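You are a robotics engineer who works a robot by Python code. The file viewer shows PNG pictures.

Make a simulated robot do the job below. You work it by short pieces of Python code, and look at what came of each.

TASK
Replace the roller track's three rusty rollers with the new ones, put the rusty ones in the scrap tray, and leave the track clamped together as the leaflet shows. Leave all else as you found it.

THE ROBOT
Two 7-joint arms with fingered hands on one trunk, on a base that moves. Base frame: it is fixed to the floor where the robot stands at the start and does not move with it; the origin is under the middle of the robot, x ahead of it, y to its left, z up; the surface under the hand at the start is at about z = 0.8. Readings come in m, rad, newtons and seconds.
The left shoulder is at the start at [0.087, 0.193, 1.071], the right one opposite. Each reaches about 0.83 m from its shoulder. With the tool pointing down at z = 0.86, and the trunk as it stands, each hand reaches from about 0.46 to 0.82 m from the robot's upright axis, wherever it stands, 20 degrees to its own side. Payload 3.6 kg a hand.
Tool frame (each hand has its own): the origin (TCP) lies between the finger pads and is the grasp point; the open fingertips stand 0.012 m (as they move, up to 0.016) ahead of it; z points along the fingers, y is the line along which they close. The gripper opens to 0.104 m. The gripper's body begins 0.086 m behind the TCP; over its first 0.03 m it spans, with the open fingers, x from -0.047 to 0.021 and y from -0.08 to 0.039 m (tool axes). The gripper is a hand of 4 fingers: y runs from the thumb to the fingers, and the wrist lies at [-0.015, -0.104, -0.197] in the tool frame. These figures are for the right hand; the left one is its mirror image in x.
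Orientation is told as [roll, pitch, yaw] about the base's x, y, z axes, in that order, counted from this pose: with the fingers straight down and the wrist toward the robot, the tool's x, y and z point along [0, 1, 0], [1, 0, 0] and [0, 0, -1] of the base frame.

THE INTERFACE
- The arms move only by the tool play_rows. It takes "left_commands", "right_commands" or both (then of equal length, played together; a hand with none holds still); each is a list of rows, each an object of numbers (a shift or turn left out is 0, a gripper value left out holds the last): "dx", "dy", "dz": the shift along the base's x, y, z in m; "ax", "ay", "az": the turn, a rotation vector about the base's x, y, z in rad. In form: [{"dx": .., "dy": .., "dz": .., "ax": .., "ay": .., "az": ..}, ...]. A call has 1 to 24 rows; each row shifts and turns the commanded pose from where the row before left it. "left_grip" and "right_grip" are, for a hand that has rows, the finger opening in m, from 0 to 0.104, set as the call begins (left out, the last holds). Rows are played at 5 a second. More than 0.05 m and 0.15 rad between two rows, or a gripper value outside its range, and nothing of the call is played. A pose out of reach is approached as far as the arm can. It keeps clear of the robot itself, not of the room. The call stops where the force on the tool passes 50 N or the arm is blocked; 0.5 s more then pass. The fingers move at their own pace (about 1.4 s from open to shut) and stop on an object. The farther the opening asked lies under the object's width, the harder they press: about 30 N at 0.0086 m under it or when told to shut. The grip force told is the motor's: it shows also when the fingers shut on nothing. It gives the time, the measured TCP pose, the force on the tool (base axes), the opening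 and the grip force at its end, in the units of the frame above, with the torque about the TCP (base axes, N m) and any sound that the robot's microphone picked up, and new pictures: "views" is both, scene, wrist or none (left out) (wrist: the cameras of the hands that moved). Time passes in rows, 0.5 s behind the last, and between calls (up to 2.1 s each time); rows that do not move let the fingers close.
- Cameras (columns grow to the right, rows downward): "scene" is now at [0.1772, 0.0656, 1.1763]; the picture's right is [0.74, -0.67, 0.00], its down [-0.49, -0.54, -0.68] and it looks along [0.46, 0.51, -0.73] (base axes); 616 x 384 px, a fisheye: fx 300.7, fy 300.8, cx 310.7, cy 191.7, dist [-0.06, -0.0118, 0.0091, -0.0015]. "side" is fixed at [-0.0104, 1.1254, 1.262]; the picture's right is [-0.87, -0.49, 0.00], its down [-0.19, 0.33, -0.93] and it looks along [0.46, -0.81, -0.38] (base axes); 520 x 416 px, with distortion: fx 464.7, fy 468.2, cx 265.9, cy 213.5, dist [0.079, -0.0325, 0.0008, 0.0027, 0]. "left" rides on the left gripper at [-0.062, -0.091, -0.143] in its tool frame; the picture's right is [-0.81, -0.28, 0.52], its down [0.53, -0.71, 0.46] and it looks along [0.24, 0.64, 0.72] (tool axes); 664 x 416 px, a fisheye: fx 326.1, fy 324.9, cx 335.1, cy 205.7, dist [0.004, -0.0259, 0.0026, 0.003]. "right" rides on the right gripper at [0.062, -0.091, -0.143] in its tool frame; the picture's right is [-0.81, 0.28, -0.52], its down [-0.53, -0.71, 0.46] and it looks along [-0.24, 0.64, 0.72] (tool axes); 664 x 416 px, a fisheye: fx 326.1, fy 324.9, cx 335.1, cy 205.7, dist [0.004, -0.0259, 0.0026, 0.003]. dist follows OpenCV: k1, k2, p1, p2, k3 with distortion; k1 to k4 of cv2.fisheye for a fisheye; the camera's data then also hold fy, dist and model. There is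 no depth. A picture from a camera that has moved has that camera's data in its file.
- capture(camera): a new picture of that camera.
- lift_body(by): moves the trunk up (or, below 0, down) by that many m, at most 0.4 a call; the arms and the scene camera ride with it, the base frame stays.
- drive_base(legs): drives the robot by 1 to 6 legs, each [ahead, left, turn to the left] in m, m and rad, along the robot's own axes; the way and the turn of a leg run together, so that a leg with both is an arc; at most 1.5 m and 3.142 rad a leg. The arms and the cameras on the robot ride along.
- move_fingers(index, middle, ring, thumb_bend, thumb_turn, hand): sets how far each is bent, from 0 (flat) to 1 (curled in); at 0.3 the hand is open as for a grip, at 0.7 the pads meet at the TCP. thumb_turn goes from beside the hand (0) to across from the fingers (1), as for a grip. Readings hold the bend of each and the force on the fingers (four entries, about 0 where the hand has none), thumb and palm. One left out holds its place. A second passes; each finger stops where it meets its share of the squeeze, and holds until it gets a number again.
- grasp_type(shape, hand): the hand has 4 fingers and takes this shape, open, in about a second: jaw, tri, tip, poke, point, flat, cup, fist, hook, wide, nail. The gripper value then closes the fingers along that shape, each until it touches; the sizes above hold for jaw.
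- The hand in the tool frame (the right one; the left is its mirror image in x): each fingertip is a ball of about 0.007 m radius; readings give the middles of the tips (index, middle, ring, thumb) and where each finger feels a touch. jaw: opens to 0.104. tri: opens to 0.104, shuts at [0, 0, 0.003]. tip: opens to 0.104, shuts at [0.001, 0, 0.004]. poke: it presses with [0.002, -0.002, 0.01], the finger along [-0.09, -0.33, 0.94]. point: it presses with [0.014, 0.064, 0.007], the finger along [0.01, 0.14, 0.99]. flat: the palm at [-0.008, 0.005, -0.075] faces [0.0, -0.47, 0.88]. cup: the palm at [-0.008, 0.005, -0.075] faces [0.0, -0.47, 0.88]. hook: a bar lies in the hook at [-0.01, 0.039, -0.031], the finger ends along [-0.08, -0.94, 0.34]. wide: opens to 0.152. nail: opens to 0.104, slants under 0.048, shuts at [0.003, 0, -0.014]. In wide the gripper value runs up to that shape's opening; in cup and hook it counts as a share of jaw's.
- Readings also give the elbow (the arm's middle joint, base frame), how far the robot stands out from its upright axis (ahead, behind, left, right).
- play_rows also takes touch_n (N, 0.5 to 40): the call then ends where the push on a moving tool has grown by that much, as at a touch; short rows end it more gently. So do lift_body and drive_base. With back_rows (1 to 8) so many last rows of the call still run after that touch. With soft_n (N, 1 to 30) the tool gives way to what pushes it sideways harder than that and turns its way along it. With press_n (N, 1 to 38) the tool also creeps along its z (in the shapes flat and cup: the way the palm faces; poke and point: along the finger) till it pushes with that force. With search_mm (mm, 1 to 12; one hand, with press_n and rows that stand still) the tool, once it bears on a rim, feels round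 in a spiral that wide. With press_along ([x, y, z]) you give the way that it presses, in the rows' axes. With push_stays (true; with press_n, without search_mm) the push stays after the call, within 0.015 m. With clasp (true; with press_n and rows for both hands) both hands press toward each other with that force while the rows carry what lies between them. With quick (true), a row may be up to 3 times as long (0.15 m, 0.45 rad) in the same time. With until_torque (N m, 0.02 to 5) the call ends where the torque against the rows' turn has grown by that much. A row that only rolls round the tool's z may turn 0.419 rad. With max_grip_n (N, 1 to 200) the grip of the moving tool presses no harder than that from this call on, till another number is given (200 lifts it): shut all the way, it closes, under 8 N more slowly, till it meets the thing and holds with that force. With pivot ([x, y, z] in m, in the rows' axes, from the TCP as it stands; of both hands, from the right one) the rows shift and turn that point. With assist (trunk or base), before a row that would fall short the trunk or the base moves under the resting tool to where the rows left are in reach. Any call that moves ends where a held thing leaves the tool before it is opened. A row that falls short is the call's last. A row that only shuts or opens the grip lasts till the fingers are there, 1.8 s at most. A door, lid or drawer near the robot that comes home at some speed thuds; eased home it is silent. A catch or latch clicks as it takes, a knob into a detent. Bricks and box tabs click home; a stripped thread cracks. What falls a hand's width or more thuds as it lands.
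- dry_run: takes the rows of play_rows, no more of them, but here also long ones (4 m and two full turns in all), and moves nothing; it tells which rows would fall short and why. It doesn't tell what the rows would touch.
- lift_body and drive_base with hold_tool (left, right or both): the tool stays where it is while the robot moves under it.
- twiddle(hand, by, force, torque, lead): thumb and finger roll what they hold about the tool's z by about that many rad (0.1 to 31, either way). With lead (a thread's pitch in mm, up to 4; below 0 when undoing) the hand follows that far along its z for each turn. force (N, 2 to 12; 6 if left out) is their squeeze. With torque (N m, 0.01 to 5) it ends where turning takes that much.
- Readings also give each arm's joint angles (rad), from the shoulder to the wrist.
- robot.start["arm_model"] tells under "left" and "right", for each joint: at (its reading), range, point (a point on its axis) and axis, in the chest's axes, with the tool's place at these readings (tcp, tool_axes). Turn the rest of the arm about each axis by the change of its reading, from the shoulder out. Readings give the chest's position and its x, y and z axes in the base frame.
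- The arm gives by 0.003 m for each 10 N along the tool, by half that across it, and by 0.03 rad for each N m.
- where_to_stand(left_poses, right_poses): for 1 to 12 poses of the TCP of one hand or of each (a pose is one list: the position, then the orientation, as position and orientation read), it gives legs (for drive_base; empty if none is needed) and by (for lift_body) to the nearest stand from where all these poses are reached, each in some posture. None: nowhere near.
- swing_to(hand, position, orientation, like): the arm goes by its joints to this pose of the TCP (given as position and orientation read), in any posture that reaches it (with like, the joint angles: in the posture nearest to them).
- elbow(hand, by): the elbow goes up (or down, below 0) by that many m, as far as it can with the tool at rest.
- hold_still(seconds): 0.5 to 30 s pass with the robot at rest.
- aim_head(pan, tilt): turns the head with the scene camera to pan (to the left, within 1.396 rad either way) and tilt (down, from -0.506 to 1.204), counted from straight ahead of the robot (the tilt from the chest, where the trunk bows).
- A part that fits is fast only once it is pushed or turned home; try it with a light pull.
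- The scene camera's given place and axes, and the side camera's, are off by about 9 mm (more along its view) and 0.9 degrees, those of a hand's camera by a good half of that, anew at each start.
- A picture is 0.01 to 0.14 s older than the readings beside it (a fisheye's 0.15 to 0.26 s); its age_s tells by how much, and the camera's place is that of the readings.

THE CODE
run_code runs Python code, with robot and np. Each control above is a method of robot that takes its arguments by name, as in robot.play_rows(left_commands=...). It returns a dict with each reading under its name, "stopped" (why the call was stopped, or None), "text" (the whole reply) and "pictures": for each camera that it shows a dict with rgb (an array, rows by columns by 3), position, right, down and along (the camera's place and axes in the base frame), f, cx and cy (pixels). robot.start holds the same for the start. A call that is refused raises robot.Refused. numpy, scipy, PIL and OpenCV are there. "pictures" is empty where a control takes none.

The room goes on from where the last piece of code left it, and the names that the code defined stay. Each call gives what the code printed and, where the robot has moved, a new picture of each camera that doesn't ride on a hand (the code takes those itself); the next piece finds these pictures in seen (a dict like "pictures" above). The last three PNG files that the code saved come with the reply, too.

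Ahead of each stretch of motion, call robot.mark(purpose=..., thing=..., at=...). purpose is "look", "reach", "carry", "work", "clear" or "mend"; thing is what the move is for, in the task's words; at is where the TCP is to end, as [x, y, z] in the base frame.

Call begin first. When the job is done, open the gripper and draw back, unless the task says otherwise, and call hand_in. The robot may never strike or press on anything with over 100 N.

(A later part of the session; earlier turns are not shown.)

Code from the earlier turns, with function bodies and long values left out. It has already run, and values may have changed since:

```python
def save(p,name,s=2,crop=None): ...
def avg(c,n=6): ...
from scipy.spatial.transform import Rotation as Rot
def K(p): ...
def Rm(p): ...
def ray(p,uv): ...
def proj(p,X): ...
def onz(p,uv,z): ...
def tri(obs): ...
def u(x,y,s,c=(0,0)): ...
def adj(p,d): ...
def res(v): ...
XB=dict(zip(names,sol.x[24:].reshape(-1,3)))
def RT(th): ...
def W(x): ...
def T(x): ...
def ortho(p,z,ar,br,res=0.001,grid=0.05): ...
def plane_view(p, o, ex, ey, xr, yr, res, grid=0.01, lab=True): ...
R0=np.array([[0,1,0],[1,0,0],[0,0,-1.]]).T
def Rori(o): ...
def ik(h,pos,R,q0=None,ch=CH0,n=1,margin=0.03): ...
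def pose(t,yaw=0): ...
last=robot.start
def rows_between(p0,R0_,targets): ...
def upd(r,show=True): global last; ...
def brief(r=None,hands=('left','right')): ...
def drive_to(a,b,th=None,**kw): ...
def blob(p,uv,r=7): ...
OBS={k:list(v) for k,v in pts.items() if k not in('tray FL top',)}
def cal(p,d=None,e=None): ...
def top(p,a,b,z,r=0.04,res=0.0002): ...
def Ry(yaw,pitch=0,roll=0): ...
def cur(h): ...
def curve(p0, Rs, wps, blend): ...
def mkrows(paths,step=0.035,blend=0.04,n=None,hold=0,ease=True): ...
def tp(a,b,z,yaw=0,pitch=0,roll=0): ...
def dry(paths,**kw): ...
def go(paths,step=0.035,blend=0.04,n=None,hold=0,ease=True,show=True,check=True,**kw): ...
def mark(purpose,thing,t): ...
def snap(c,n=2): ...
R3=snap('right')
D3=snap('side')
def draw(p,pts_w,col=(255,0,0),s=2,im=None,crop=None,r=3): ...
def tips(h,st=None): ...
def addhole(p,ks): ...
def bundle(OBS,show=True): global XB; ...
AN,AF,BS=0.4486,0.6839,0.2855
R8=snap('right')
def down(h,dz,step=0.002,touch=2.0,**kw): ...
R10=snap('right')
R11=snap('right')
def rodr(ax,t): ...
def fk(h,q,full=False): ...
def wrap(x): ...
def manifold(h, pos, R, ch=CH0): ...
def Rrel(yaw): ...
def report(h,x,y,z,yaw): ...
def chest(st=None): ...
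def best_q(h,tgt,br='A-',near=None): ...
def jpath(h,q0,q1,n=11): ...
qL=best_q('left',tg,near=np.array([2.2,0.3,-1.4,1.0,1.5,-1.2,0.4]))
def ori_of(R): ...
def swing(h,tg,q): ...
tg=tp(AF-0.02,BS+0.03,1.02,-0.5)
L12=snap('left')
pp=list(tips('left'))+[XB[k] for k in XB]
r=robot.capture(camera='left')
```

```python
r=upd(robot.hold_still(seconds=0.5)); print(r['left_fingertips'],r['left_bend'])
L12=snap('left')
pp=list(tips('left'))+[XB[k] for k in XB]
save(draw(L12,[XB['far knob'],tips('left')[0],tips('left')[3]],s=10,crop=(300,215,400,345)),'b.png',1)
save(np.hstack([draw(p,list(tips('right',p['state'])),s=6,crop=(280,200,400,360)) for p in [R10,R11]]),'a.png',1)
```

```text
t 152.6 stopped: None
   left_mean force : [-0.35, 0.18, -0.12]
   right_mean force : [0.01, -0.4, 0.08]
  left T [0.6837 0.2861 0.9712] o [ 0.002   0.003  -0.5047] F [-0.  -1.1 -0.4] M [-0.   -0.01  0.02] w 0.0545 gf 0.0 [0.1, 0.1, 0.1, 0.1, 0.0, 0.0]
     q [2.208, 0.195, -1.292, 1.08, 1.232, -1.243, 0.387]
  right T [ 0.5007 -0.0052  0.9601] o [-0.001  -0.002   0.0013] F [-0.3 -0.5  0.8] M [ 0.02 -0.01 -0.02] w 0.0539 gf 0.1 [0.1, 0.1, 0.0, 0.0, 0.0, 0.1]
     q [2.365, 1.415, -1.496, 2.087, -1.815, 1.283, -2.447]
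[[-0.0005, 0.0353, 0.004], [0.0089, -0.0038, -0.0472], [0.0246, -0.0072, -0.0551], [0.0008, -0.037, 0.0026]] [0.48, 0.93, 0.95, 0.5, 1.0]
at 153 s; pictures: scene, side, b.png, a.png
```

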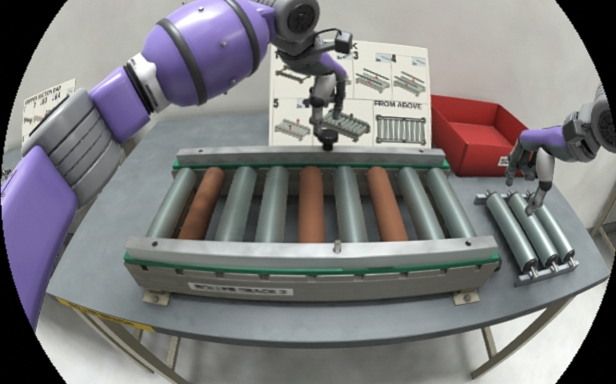

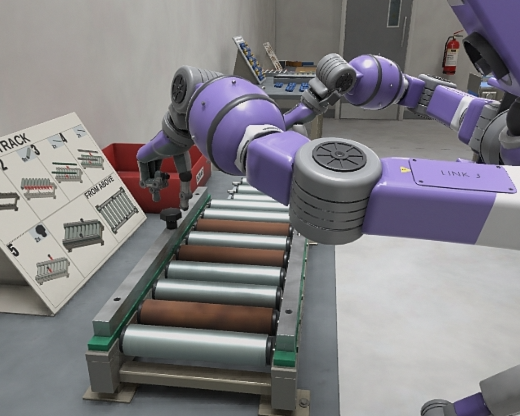

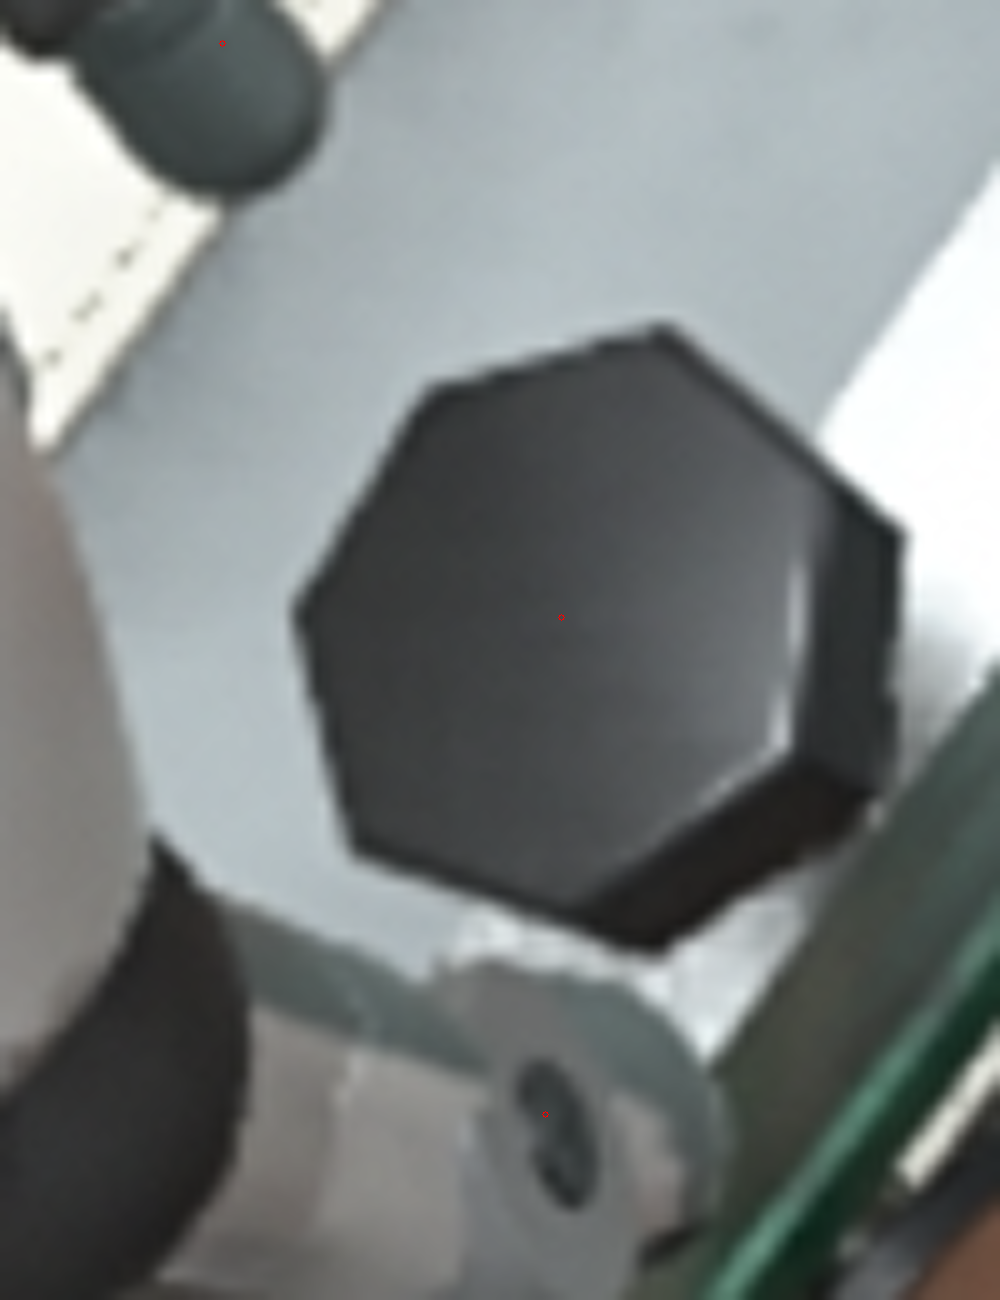

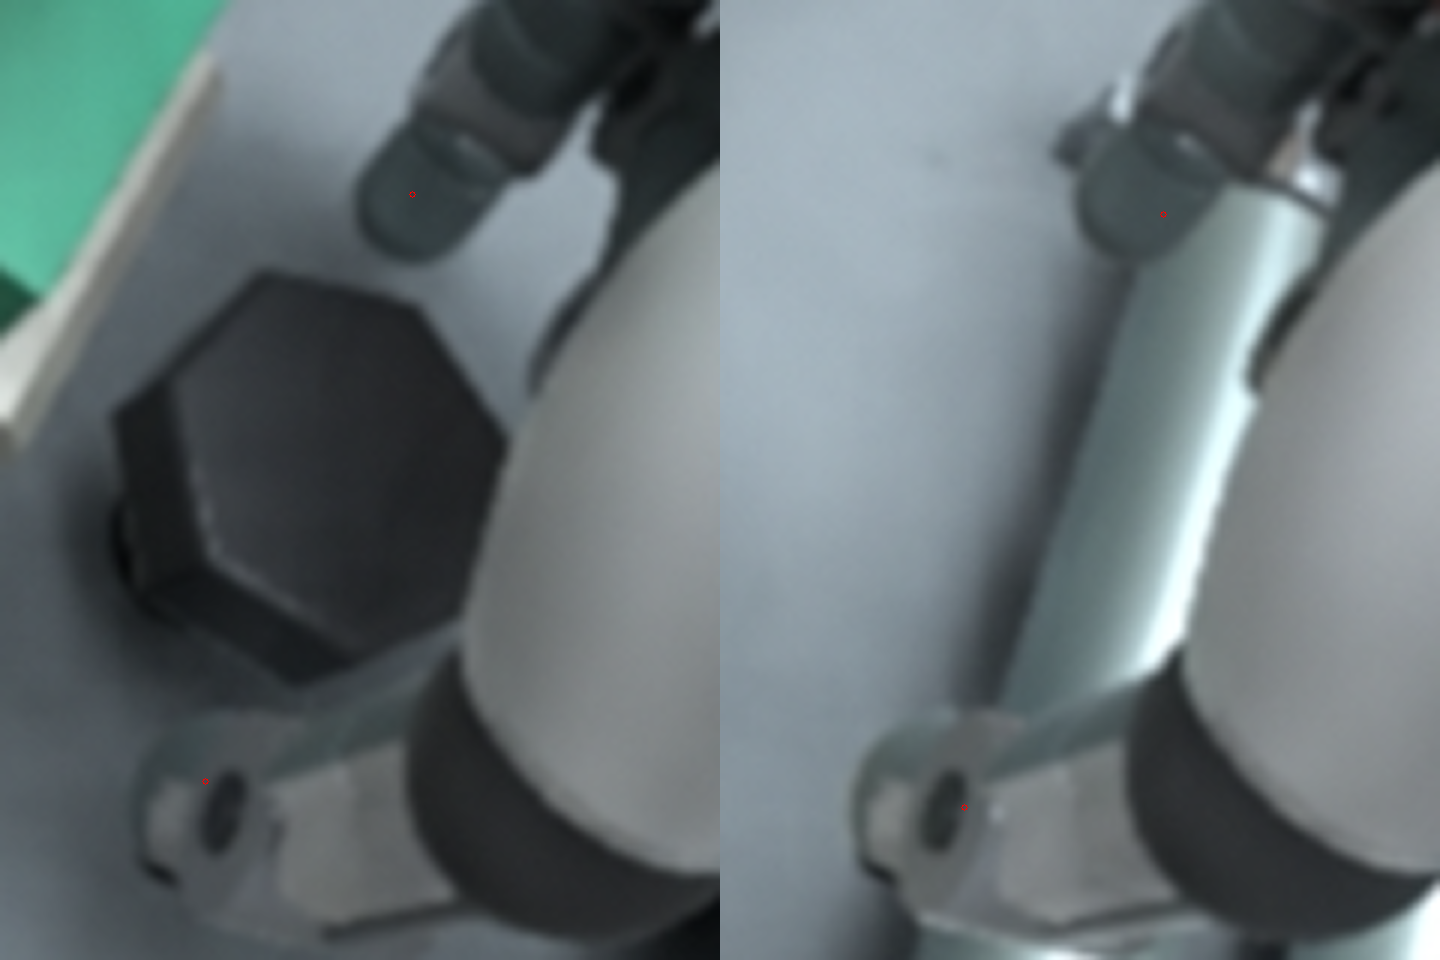

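```python
KNOWN=[(R3,tips('right',R3['state'])[0],u(840,160,10,(265,215)),3.0)]
vs=np.array([(428,388),(657,330),(820,485),(793,755),(577,912),(353,850),(300,612)]).mean(0)
OBS['far knob'].append((L12,u(*vs,10,(300,215))))
addhole(L12,['far hole R'])
OBS['near hole R']+=[(R10,u(336,102,2)),(R8,u(315,202,2)),(R11,u(235,545,2))]
addhole(R11,['far hole R'])
OBS['foot bolt']+=[(R10,u(347,589,2)),(R8,u(343,605,2))]
OBS['leaf BR']+=[(R10,u(832,150,2)),(R11,u(688,239,2)),(L12,u(869,157,2))]
bundle(OBS)
```

```text
far hole R [0.3 0.3]
far hole R [ 1.  -0.8]
{'scene': array([ 0.0044,  0.0006,  0.0026,  0.0022, -0.0025, -0.0044]), 'side': array([ 0.0067, -0.0043, -0.0024, -0.0052, -0.0013, -0.0026]), 'left': array([ 0.0018, -0.0009,  0.003 , -0.0079, -0.0009, -0.0036]), 'right': array([-0.0011, -0.0057, -0.0024,  0.0006,  0.0019,  0.    ])} 0.8247353898572818
near hole R [0.4492 0.1053 0.9143] [1.  0.9 1.6] 8.9
far hole R [0.6847 0.1053 0.9143] [1.2 1.1 1.6] 1.2
near hole L [0.449  0.5253 0.9144] [1.1 1.  1.6] 0.9
far hole L [0.6844 0.5253 0.9143] [1.4 1.2 1.6] 0.8
near knob [0.4492 0.2852 0.9448] [1.1 0.9 1.8] 0.9
far knob [0.6846 0.2853 0.9449] [1.3 1.1 1.8] 0.4
foot bolt [0.4242 0.0651 0.804 ] [1.  1.  2.1] 1.6
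new1 near [ 0.4232 -0.0863  0.8292] [1.5 1.3 2.9] 0.9
new2 near [ 0.4234 -0.1559  0.8287] [1.6 1.4 3.1] 0.6
new3 near [ 0.4235 -0.2267  0.8267] [2.2 1.8 3.4] 0.7
new1 far [ 0.6727 -0.0855  0.8262] [2.9 1.4 3.3] 0.6
tray NL top [ 0.7591 -0.0447  0.8978] [2.4 1.5 2.2] 1.0
tray NR top [ 0.7756 -0.3725  0.9009] [5.1 2.5 3.3] 2.2
tray FR top [ 1.0877 -0.3613  0.8969] [5.  2.4 2.9] 0.7
tray NL bot [ 0.7646 -0.0464  0.8019] [3.8 1.6 3.8] 0.6
leaf BR [ 0.8526 -0.0014  0.8026] [2.3 1.4 2.2] 1.0
leaf TR [ 1.0001 -0.0018  1.0626] [3.1 1.7 2. ] 0.7
foot bolt L [0.4242 0.5654 0.8051] [1.4 1.2 2.1] 0.4
leaf BL [0.8567 0.4194 0.8037] [3.1 1.9 3.1] 4.1
[array([-0.6,  0.7])]
at 153 s; pictures: none, as the robot has not moved
```

```python
for k in OBS: OBS[k]=[(p,uv) for p,uv in OBS[k] if p is not R8]
bundle(OBS,False)
for k in list(XB)[:7]: print(k,T(XB[k]))
AN,AF,BS=0.4490,0.6845,0.2853
mark('reach','far clamp knob',[AF,BS,0.9425])
r=go({'left':[tp(AF,BS,0.9425,-0.5)]},step=0.012)
mark('work','far clamp knob (unscrew)',[AF,BS,0.95])
r=upd(robot.twiddle(hand='left',by=-31,force=8,lead=-1.25))
L13=snap('left');D13=snap('side')
save(draw(L13,[XB['far knob']],s=5,crop=(270,190,420,350)),'a.png',1)
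save(np.hstack([plane_view(cal(p),[0,BS,0],[-1,0,0],[0,0,1],(-AF-0.04,-AF+0.04),(0.89,0.97),0.0001,grid=0.005) for p in [D3,D13]]),'b.png',1)
```

```text
near hole R [0.449  0.1055 0.9147]
far hole R [0.6844 0.1056 0.9148]
near hole L [0.4487 0.5252 0.9148]
far hole L [0.684  0.5253 0.9147]
near knob [0.449  0.2853 0.9451]
far knob [0.6843 0.2855 0.9453]
foot bolt [0.4239 0.0652 0.8044]
t 153.8 stopped: None
   left joints allow a turn about the tool's z of : [0.698, -1.222]
  left T [0.6851 0.2857 0.9415] o [-0.006  -0.001  -0.4957] F [ 0.2  1.1 -0.2] M [-0.03  0.    0.04] w 0.0545 gf 0.1 [0.0, 0.0, 0.0, 0.1, 0.0, 0.0]
     q [2.154, 0.211, -1.302, 1.114, 1.192, -1.203, 0.419]
t 221.1 stopped: None
   left_mean force : [0.0, -0.07, -0.41]
   right_mean force : [-0.1, -0.09, -0.15]
   fingers rolled : -7.156
   strokes : 7
  left T [0.6866 0.284  0.9444] o [-0.003   0.001   0.3713] F [-0.4 -0.2  0.2] M [-0.01  0.05  0.02] w 0.0466 gf 0.0 [0.1, 0.0, 0.1, 0.0, 0.0, 0.0]
     q [2.08, -0.052, -1.119, 0.967, 0.602, -1.679, 1.189]
  right T [ 0.5011 -0.0054  0.96  ] o [-0.001  -0.002   0.0013] F [ 0.7 -0.5  0.2] M [-0.   -0.05  0.01] w 0.0539 gf 0.0 [0.0, 0.0, 0.1, 0.0, 0.1, 0.0]
     q [2.36, 1.415, -1.497, 2.087, -1.819, 1.279, -2.445]
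at 221 s; pictures: scene, side, a.png, b.png
```

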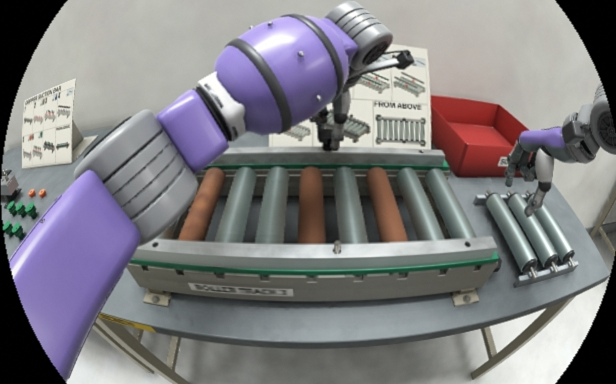

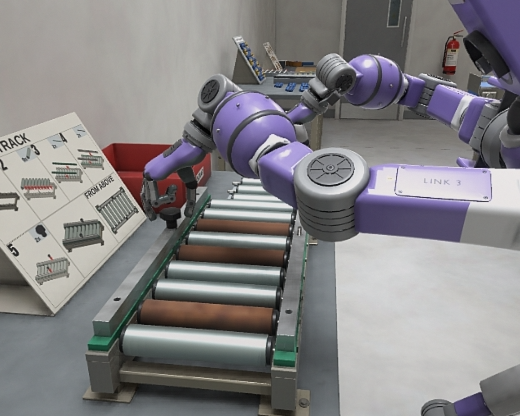

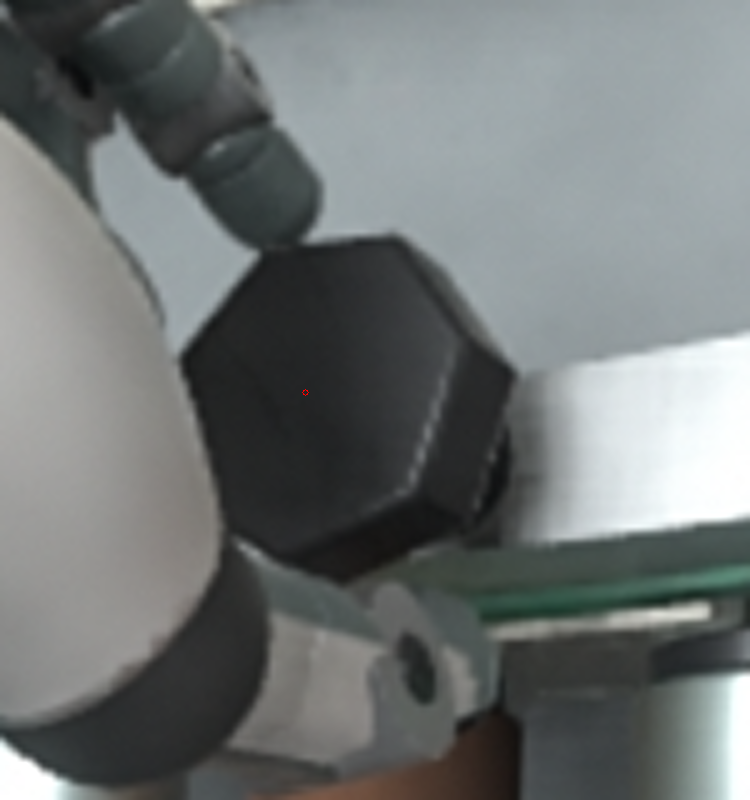

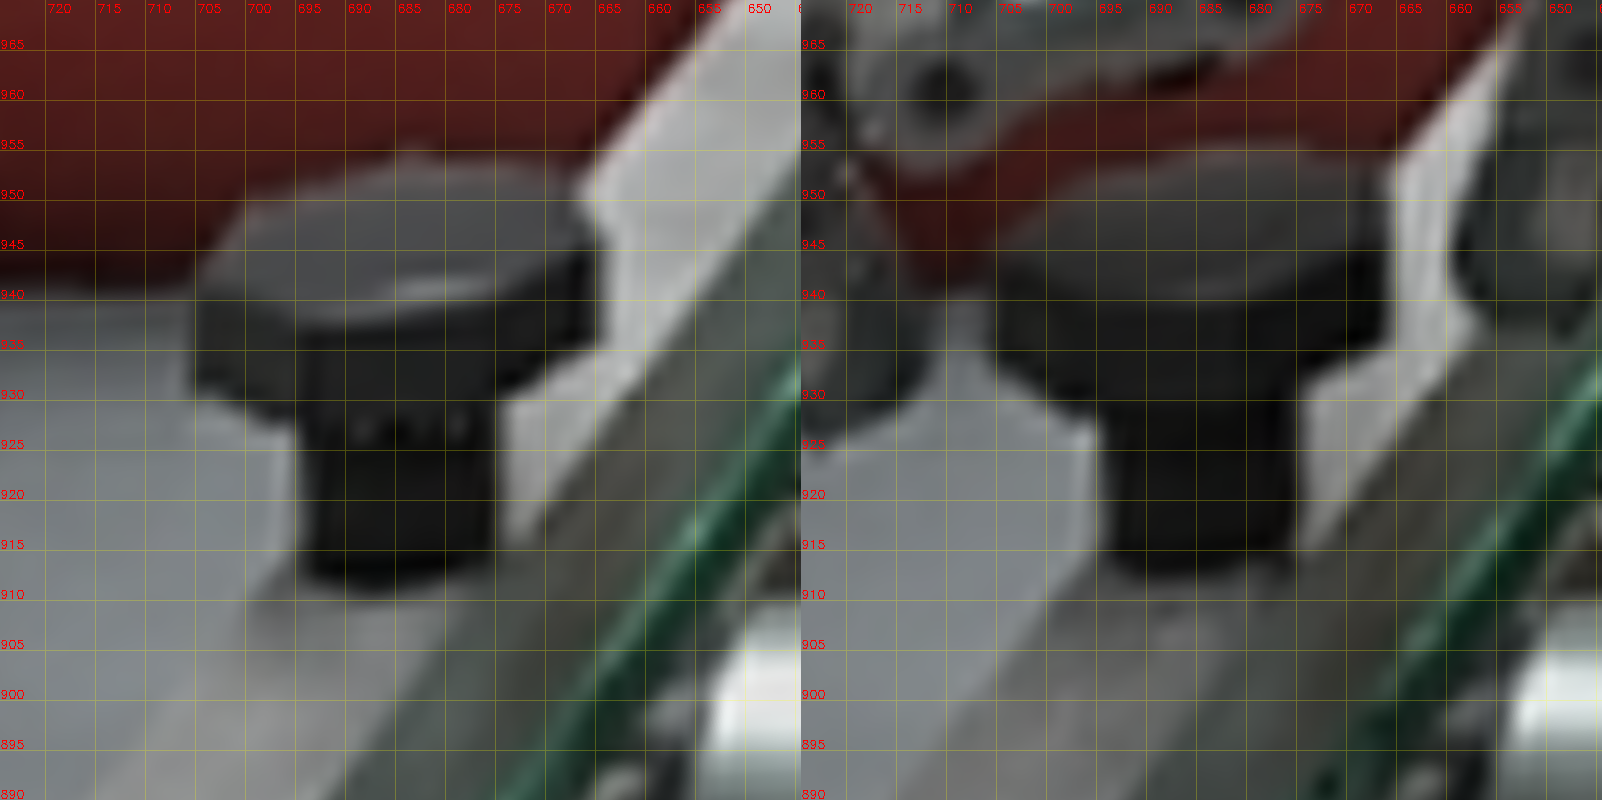

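```python
mark('work','far clamp knob (unscrew)',[AF,BS,0.95])
r=upd(robot.lift_body(by=-0.08,hold_tool='both')); print(r['chest position'],T(r['chest position']),r['chest axes'],r['stands out'],r['trunk travel left (down, up)'])
```

```text
t 222.8 stopped: None
  left T [0.686  0.2838 0.9443] o [-0.003   0.001   0.3713] F [-0.8  0.5 -0.4] M [-0.01  0.   -0.02] w 0.0464 gf 0.1 [0.1, 0.0, 0.1, 0.0, 0.0, 0.1]
     q [2.279, -0.07, -1.052, 0.963, 0.648, -1.799, 1.141]
  right T [ 0.4998 -0.0043  0.96  ] o [-0.001  -0.002   0.0013] F [ 0.1  0.1 -0.6] M [ 0.03  0.01 -0.03] w 0.0539 gf 0.0 [0.1, 0.1, 0.1, 0.1, 0.0, 0.0]
     q [2.524, 1.374, -1.337, 2.035, -1.681, 1.494, -2.492]
[-0.0423, 0.3322, 1.0105] [0.088  0.3231 1.0105] [[0.73, 0.2951, -0.6165], [-0.3748, 0.9271, 0.0], [0.5715, 0.231, 0.7874]] [0.735, 0.295, 0.26, 0.56] [-0.224, 0.312]
at 223 s; pictures: scene, side
```

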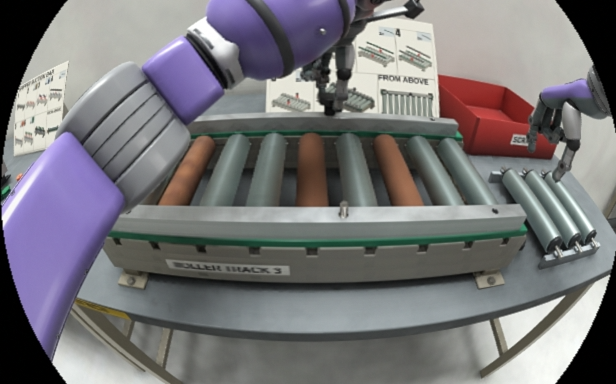

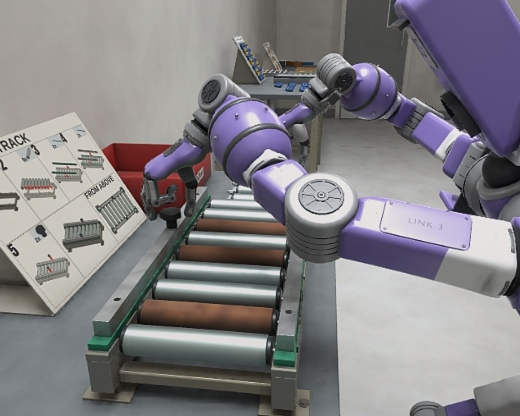

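```python
r=upd(robot.lift_body(by=0.08,hold_tool='both'),False)
r=drive_to(0.11,0.325,hold_tool='left'); print(T(r['left_elbow']),T(r['right_elbow']),r['chest position'])
```

```text
t 227.6 stopped: None
  left T [0.684  0.2845 0.9452] o [-0.007  -0.005   0.3723] F [-0.8 -0.  -0.3] M [ 0.    0.01 -0.03] w 0.0464 gf 0.0 [0.1, 0.0, 0.0, 0.0, 0.1, 0.0]
     q [1.979, 0.086, -1.121, 1.571, 0.646, -2.019, 1.456]
  right T [ 0.6098 -0.0001  0.9605] o [-0.002  -0.003   0.0113] F [-0.4  0.5 -0.2] M [-0.04 -0.   -0.02] w 0.0539 gf 0.0 [0.0, 0.1, 0.0, 0.1, 0.0, 0.0]
     q [2.339, 1.415, -1.471, 2.087, -1.819, 1.285, -2.447]
base T [0.1114 0.3257 0.    ] -0.0006990816987241244
[0.5085 0.5194 1.0299] [ 0.2699 -0.1726  1.0877] [0.0416, 0.3674, 1.084]
at 228 s; pictures: scene, side
```

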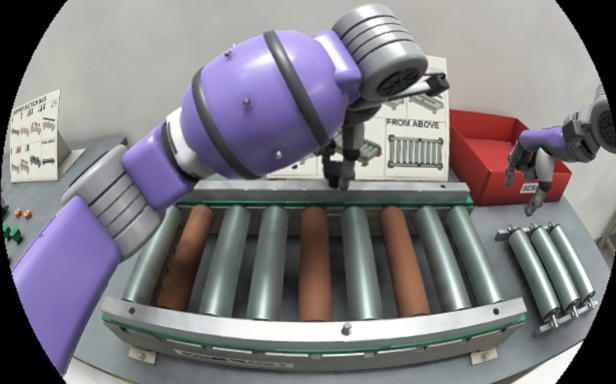

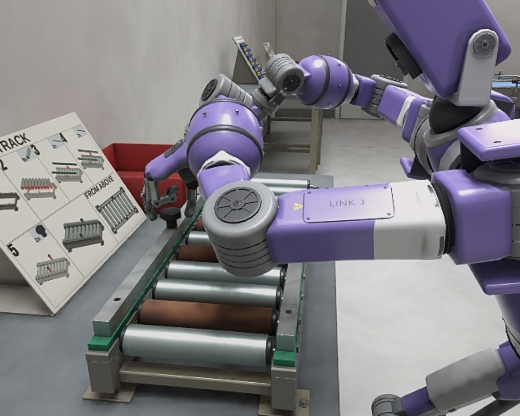

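```python
r=upd(robot.twiddle(hand='left',by=-31,force=8,lead=-1.25)); print(T(r['left_elbow']))
L14=snap('left');D14=snap('side')
save(draw(L14,[XB['far knob']],s=5,crop=(270,190,420,350)),'a.png',1)
save(np.hstack([plane_view(cal(p),[0,BS,0],[-1,0,0],[0,0,1],(-AF-0.04,-AF+0.04),(0.89,0.97),0.0001,grid=0.005) for p in [D3,D14]]),'b.png',1)
```

```text
t 300.6 stopped: None
   left_mean force : [-0.26, 0.17, 0.0]
   right_mean force : [0.1, 0.01, -0.03]
   fingers rolled : -16.581
   strokes : 6
  left T [0.685  0.2848 0.9523] o [-0.001  -0.005   1.2543] F [-0.5 -0.1 -0.6] M [ 0.01 -0.01 -0.01] w 0.0441 gf 0.1 [0.0, 0.0, 0.0, 0.1, 0.0, 0.1]
     q [2.393, -0.157, -1.707, 1.0, 1.382, -2.014, 2.288]
  right T [ 0.6107 -0.0011  0.962 ] o [-0.002  -0.003   0.0113] F [-0.   0.2  0.2] M [-0.02 -0.02 -0.01] w 0.0539 gf 0.0 [0.1, 0.0, 0.0, 0.0, 0.1, 0.0]
     q [2.313, 1.415, -1.464, 2.086, -1.829, 1.274, -2.445]
[0.4909 0.4408 1.1459]
at 301 s; pictures: scene, side, a.png, b.png
```

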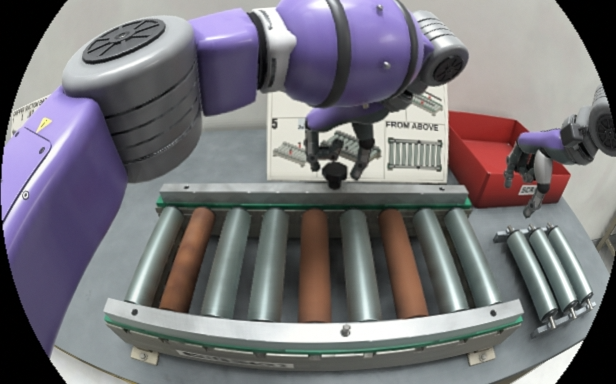

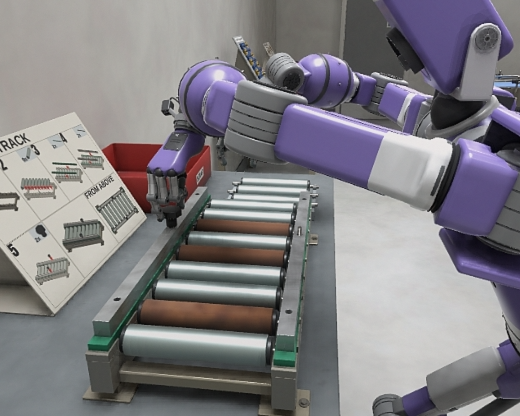

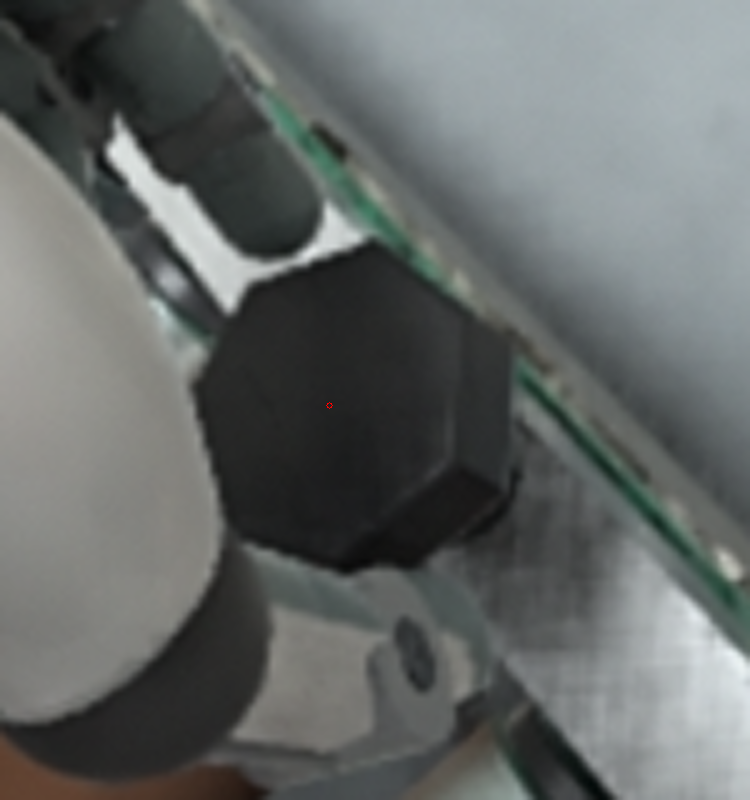

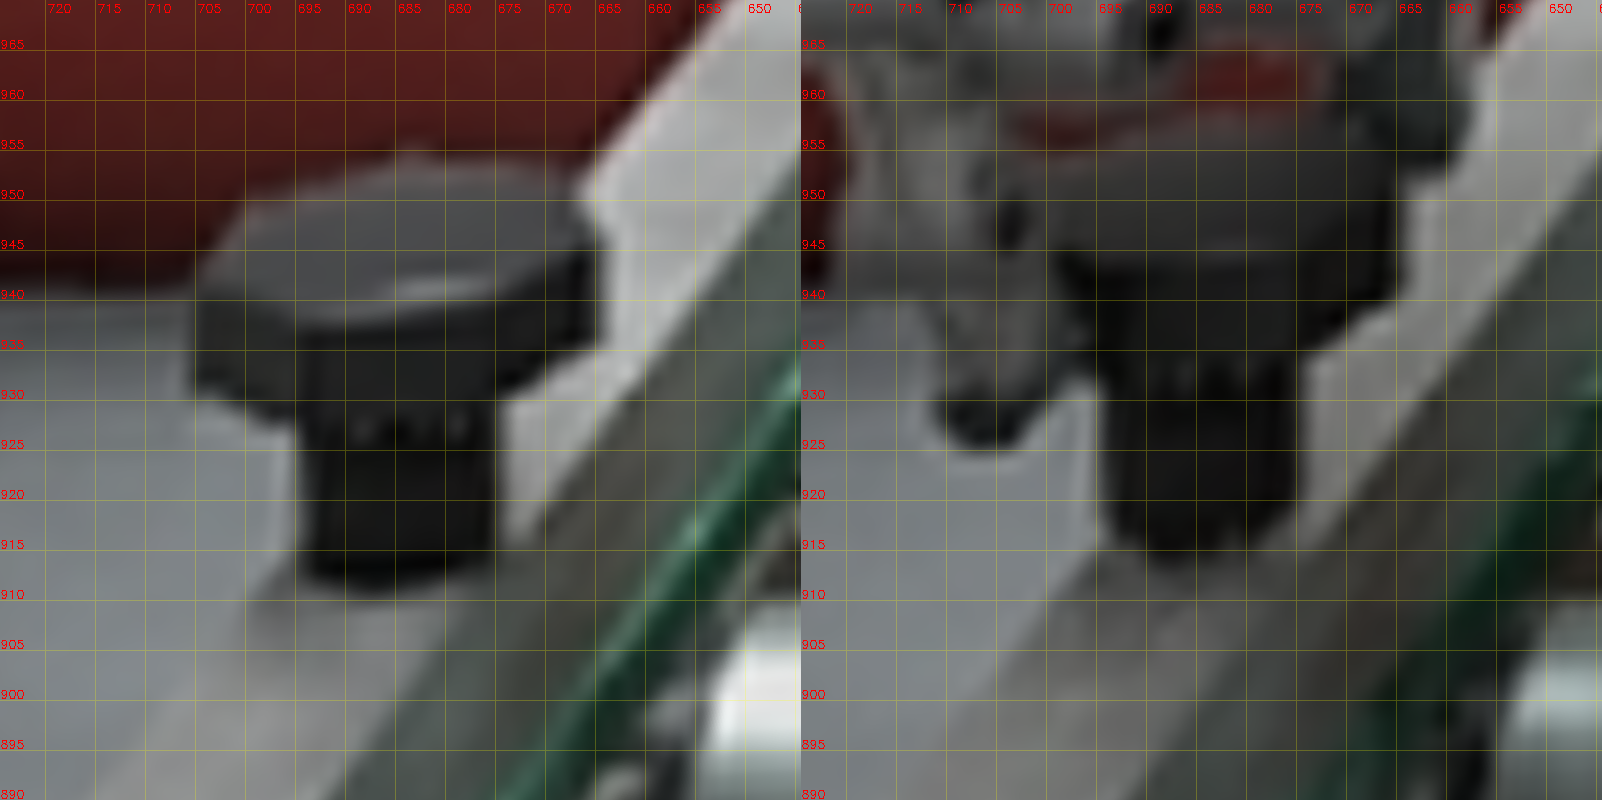

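```python
r=go({'left':[tp(AF,BS,0.948,1.15)]},step=0.02)
r=upd(robot.twiddle(hand='left',by=-12,force=8,lead=-1.25)); print(T(r['left_elbow']),r['left_fingertips'])
L15=snap('left');D15=snap('side')
save(draw(L15,[XB['far knob']],s=5,crop=(270,190,420,350)),'a.png',1)
save(np.hstack([plane_view(cal(p),[0,BS,0],[-1,0,0],[0,0,1],(-AF-0.04,-AF+0.04),(0.89,0.97),0.0001,grid=0.005) for p in [D3,D15]]),'b.png',1)
```

```text
t 301.7 stopped: None
   left joints allow a turn about the tool's z of : [3.491, -0.349]
  left T [0.685  0.2845 0.9491] o [-0.003   0.002   1.1533] F [0.4 1.2 1.2] M [-0.03  0.01  0.02] w 0.0444 gf 0.0 [0.1, 0.1, 0.1, 0.0, 0.1, 0.0]
     q [2.393, -0.112, -1.702, 1.096, 1.358, -1.972, 2.25]
t 346.4 stopped: it has come off its thread and is still held
   left_touch : [[0.0005, 0.0185, 0.0049], None, None, [-0.0005, -0.0213, 0.003]]
   fingers rolled : -9.425
   strokes : 4
  left T [0.6863 0.2857 0.9556] o [0.008  0.002  1.1623] F [-0.3  0.4  0.4] M [ 0.    0.   -0.01] w 0.0312 gf 7.6 [8.3, 0.0, 0.0, 0.0, 8.3, 0.0]
     q [2.384, -0.12, -1.662, 1.066, 1.328, -2.011, 2.227]
  right T [ 0.6105 -0.0015  0.9577] o [-0.003   0.003   0.0093] F [-0.6 -0.5  0. ] M [-0.02 -0.01  0.04] w 0.0539 gf 0.0 [0.0, 0.0, 0.1, 0.0, 0.0, 0.1]
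     q [2.286, 1.417, -1.449, 2.089, -1.834, 1.272, -2.443]
[0.4988 0.4495 1.1449] [[0.0005, 0.022, 0.0036], [0.0078, -0.0028, -0.0573], [0.0246, -0.0043, -0.0648], [0.0003, -0.0267, 0.0029]]
at 346 s; pictures: scene, side, a.png, b.png
```

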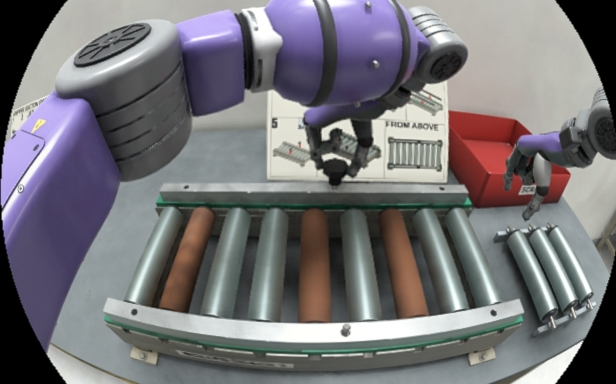

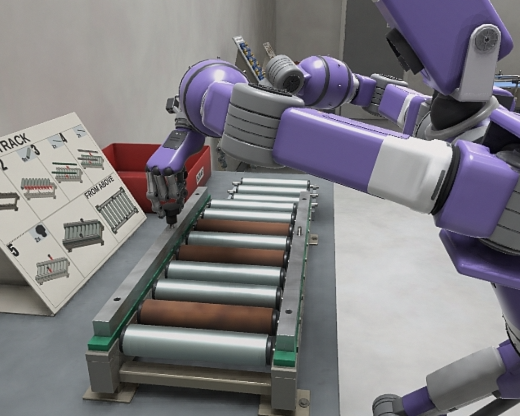

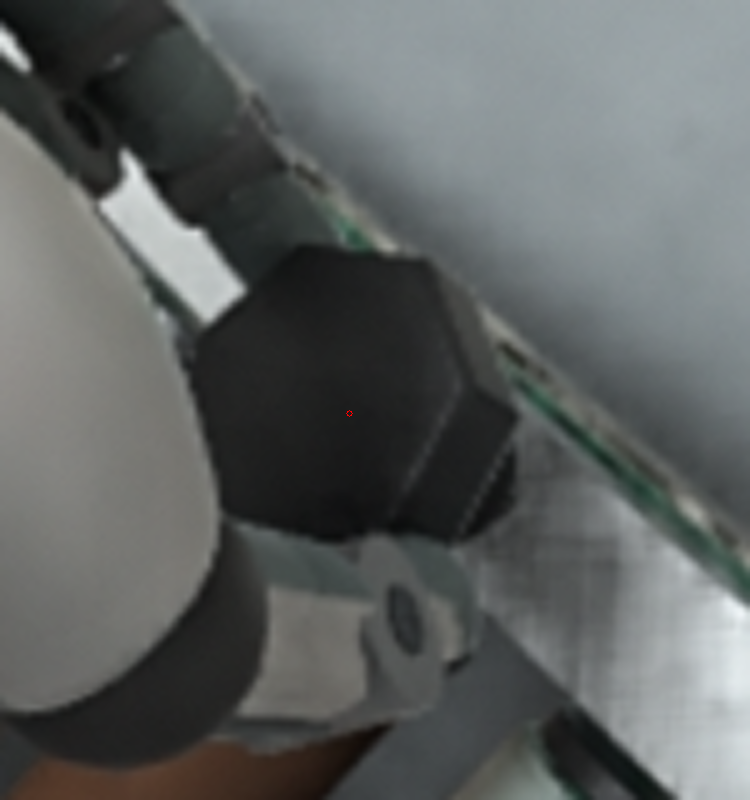

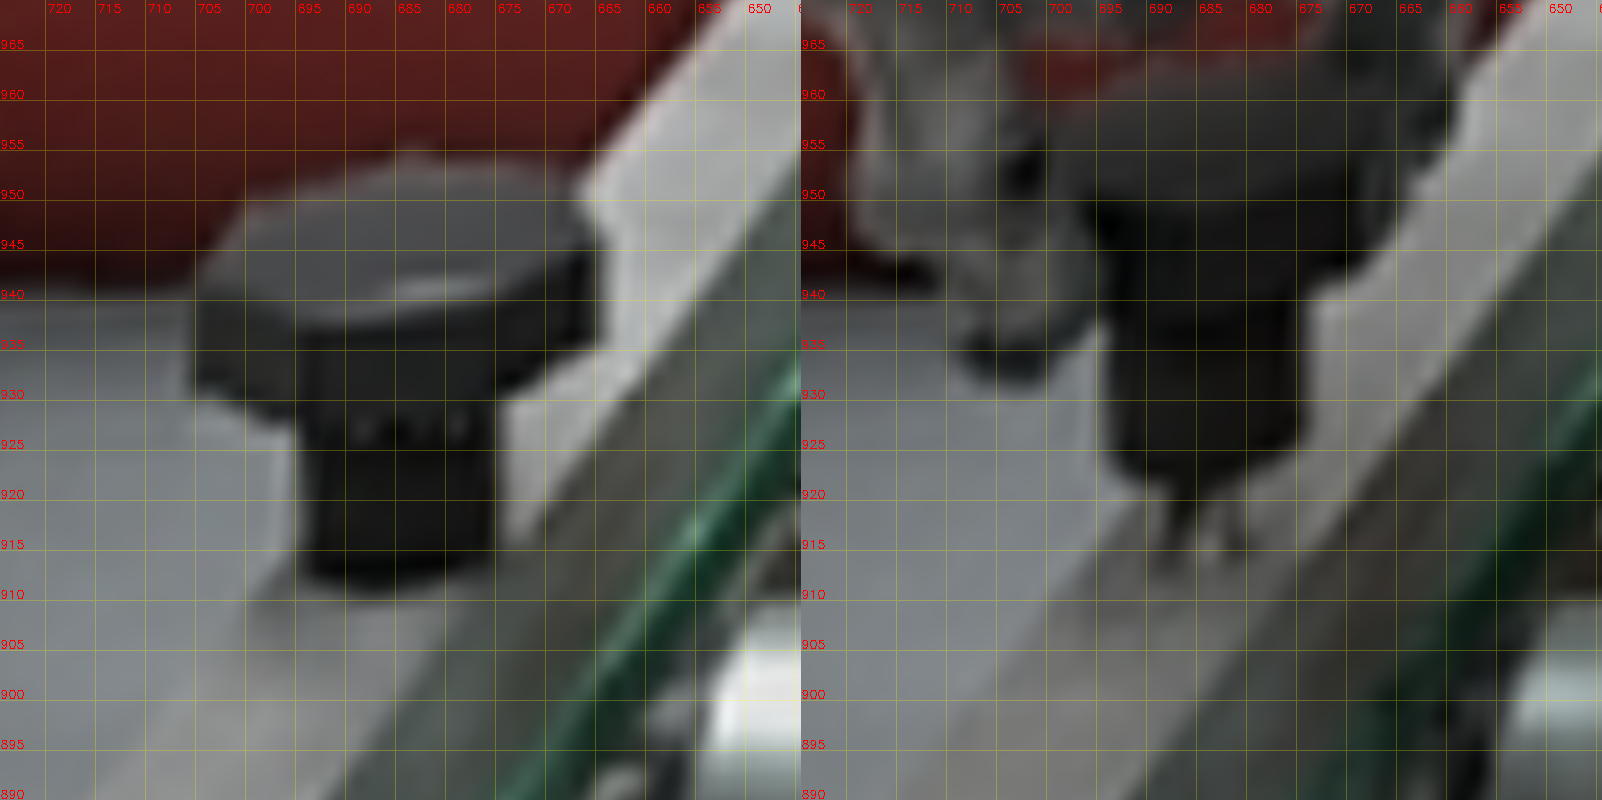

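```python
OFF_F=dict(last)
p=T(last['left_position']); K2=(0.64,0.68)
mark('carry','far clamp knob',[K2[0],K2[1],0.829])
r=go({'left':[tp(p[0],p[1],0.995,1.16),tp(K2[0],K2[1]-0.03,0.985,0.1),tp(K2[0],K2[1],0.92,0.0),tp(K2[0],K2[1],0.840,0.0)]},step=0.035,blend=0.02,max_grip_n=10)
r=down('left',0.018,0.002,2.0)
print(r['left_fingertips'])
L16=snap('left')
save(L16,'a.png',2)
```

```text
t 351.5 stopped: None
   left_touch : [[0.0007, 0.0176, 0.0049], None, None, [-0.0006, -0.0211, 0.0035]]
   left joints allow a turn about the tool's z of : [3.142, -2.618]
  left T [0.6391 0.6784 0.8394] o [-0.001  -0.001   0.0053] F [ 1.4 -0.3  0.2] M [-0.02  0.01 -0.03] w 0.031 gf 9.8 [9.9, 0.0, 0.1, 0.0, 10.0, 0.0]
     q [2.297, 1.396, -1.866, 1.951, 1.11, -0.89, 0.74]
t 353.5 stopped: stopped in row 7 (left hand): the force on the tool changed by as much as was asked; the commanded pose now lies on the row's line, as far along as the tool got
   left_touch : [[-0.0004, 0.0178, 0.0053], None, None, [0.0, -0.0209, 0.0029]]
   left joints allow a turn about the tool's z of : [3.142, -2.618]
   stopped in row 7 (left hand) : the force on the tool changed by as much as was asked; the commanded pose now lies on the row's line, as far along as the tool got
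  left T [0.6387 0.6783 0.8283] o [-0.001  -0.001   0.0053] F [-0.5  0.3  1.4] M [ 0.02 -0.03  0.  ] w 0.031 gf 10.1 [10.0, 0.0, 0.1, 0.0, 10.2, 0.1]
     q [2.272, 1.391, -1.873, 1.946, 1.086, -0.866, 0.757]
[[0.0005, 0.022, 0.0036], [0.0078, -0.0028, -0.0573], [0.0246, -0.0043, -0.0659], [0.0003, -0.0267, 0.0029]]
at 353 s; pictures: scene, side, a.png
```

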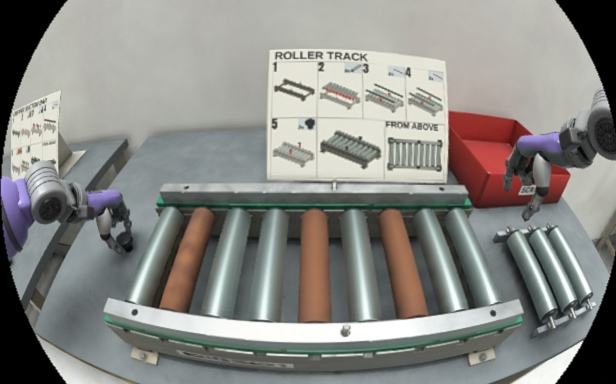

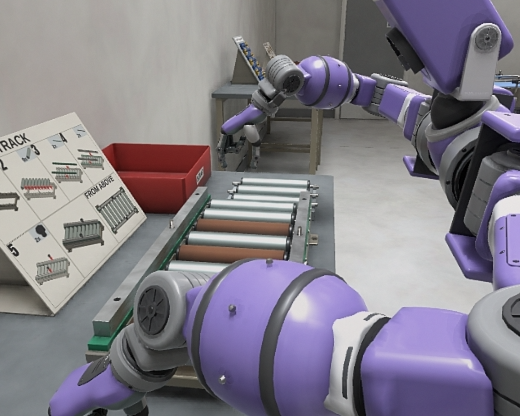

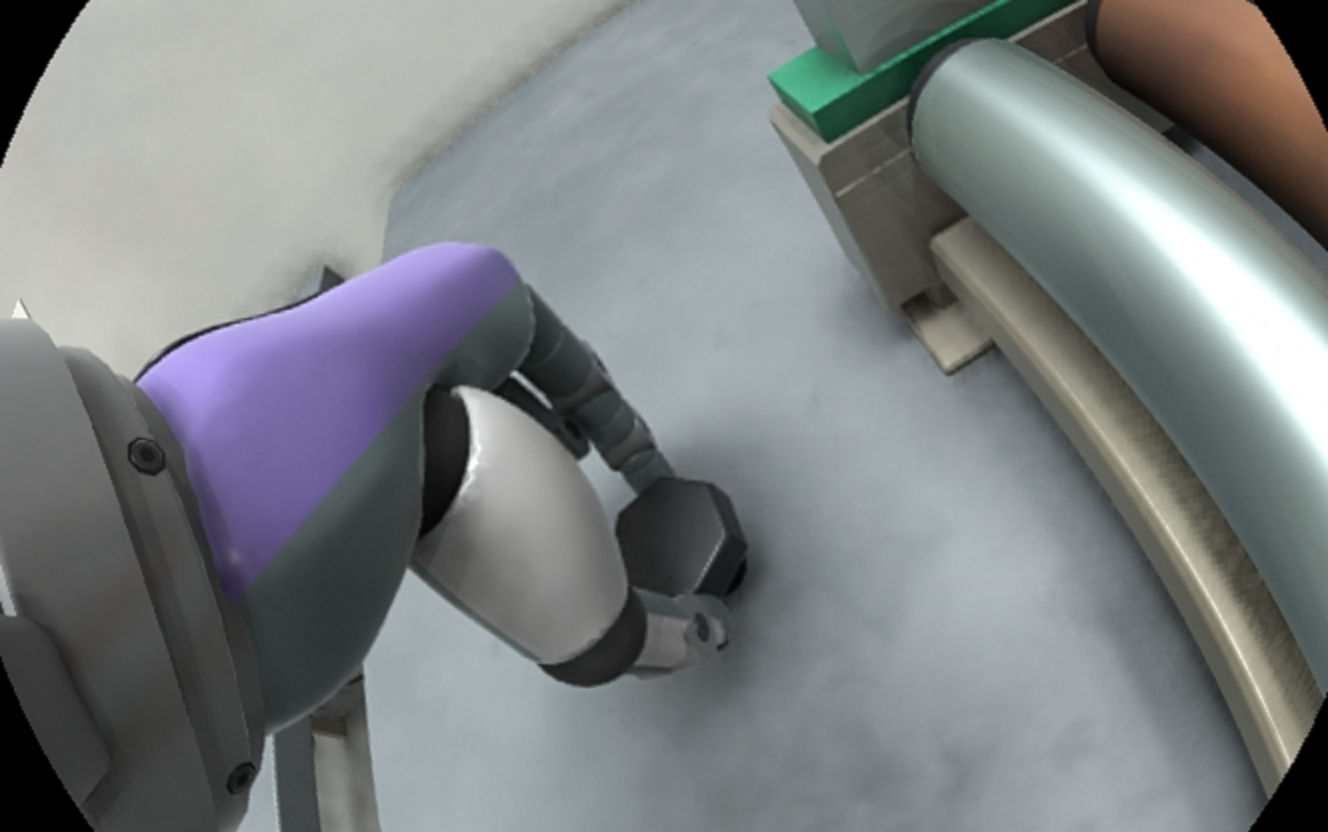

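```python
SET_F=dict(last); p=T(last['left_position'])
BL,BR=0.5253,0.1055
mark('clear','far clamp knob',[p[0],p[1],0.95])
r=upd(robot.play_rows(left_commands=[dict(dx=0.0)]*2,left_grip=0.05),False); brief(r,['left'])
L17=snap('left')
mark('reach','far clamp bar',[AF,BL,0.95])
r=go({'left':[tp(p[0],p[1],0.97,0),tp(AF,BL+0.02,0.975,0),tp(AF,BL,0.95,0)]},step=0.03,blend=0.04,hold=1)
L18=snap('left')
save(draw(L18,[XB[k] for k in XB]),'a.png',1)
tg=tp(AF,BR,0.99,0)
qR=best_q('right',tg,near=np.array([2.3,0.9,-1.5,1.8,1.2,-1.2,0.9])); print(qR)
jpath('right',last['right_joint angles'],qR)
```

```text
t 354.9 stopped: None
   left_mean force : [0.09, -0.05, 0.26]
   right_mean force : [0.05, -0.03, -0.04]
   left joints allow a turn about the tool's z of : [3.142, -2.618]
  left T [0.6387 0.6783 0.828 ] o [-0.001  -0.001   0.0053] F [-0.9  0.2  0. ] M [ 0.01 -0.01 -0.01] w 0.05 gf 0.0 [0.1, 0.1, 0.0, 0.0, 0.1, 0.0]
     q [2.271, 1.391, -1.873, 1.946, 1.086, -0.866, 0.759]
t 358.1 stopped: None
   left joints allow a turn about the tool's z of : [2.443, -2.618]
  left T [0.684  0.5269 0.9508] o [ 0.     -0.002  -0.0017] F [0.7 0.6 1.2] M [-0.   -0.01  0.01] w 0.05 gf 0.0 [0.0, 0.1, 0.0, 0.0, 0.0, 0.1]
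     q [2.454, 0.972, -1.712, 1.923, 1.218, -1.237, 1.023]
[ 2.3318  0.9905 -1.4358  1.8822  1.2412 -1.3998  0.9031]
0.0 [ 0.61  -0.001  0.957] z [-0. -0. -1.] elbow [ 0.27 -0.17  1.09] wrist [ 0.51 -0.02  1.15]
0.1 [0.618 0.105 0.994] z [-0.02  0.55 -0.83] elbow [ 0.28 -0.17  1.09] wrist [ 0.52 -0.01  1.16]
0.2 [0.623 0.179 1.067] z [-0.03  0.93 -0.38] elbow [ 0.3  -0.17  1.1 ] wrist [0.52 0.   1.16]
0.3 [0.639 0.207 1.154] z [0.07 0.98 0.19] elbow [ 0.31 -0.16  1.1 ] wrist [0.53 0.01 1.16]
0.4 [0.673 0.193 1.223] z [0.3  0.71 0.63] elbow [ 0.32 -0.16  1.1 ] wrist [0.54 0.02 1.17]
0.5 [0.718 0.153 1.253] z [0.61 0.28 0.74] elbow [ 0.33 -0.15  1.1 ] wrist [0.55 0.03 1.17]
0.6 [0.76  0.109 1.235] z [ 0.86 -0.14  0.49] elbow [ 0.34 -0.14  1.1 ] wrist [0.56 0.04 1.17]
0.7 [0.784 0.079 1.18 ] z [ 0.93 -0.37 -0.01] elbow [ 0.36 -0.14  1.11] wrist [0.56 0.05 1.18]
0.8 [0.78  0.071 1.108] z [ 0.76 -0.38 -0.53] elbow [ 0.37 -0.13  1.11] wrist [0.57 0.07 1.18]
0.9 [0.745 0.083 1.039] z [ 0.41 -0.22 -0.89] elbow [ 0.38 -0.12  1.11] wrist [0.57 0.08 1.18]
1.0 [0.684 0.105 0.99 ] z [ 0. -0. -1.] elbow [ 0.39 -0.11  1.12] wrist [0.58 0.09 1.19]
at 358 s; pictures: scene, side, a.png
```

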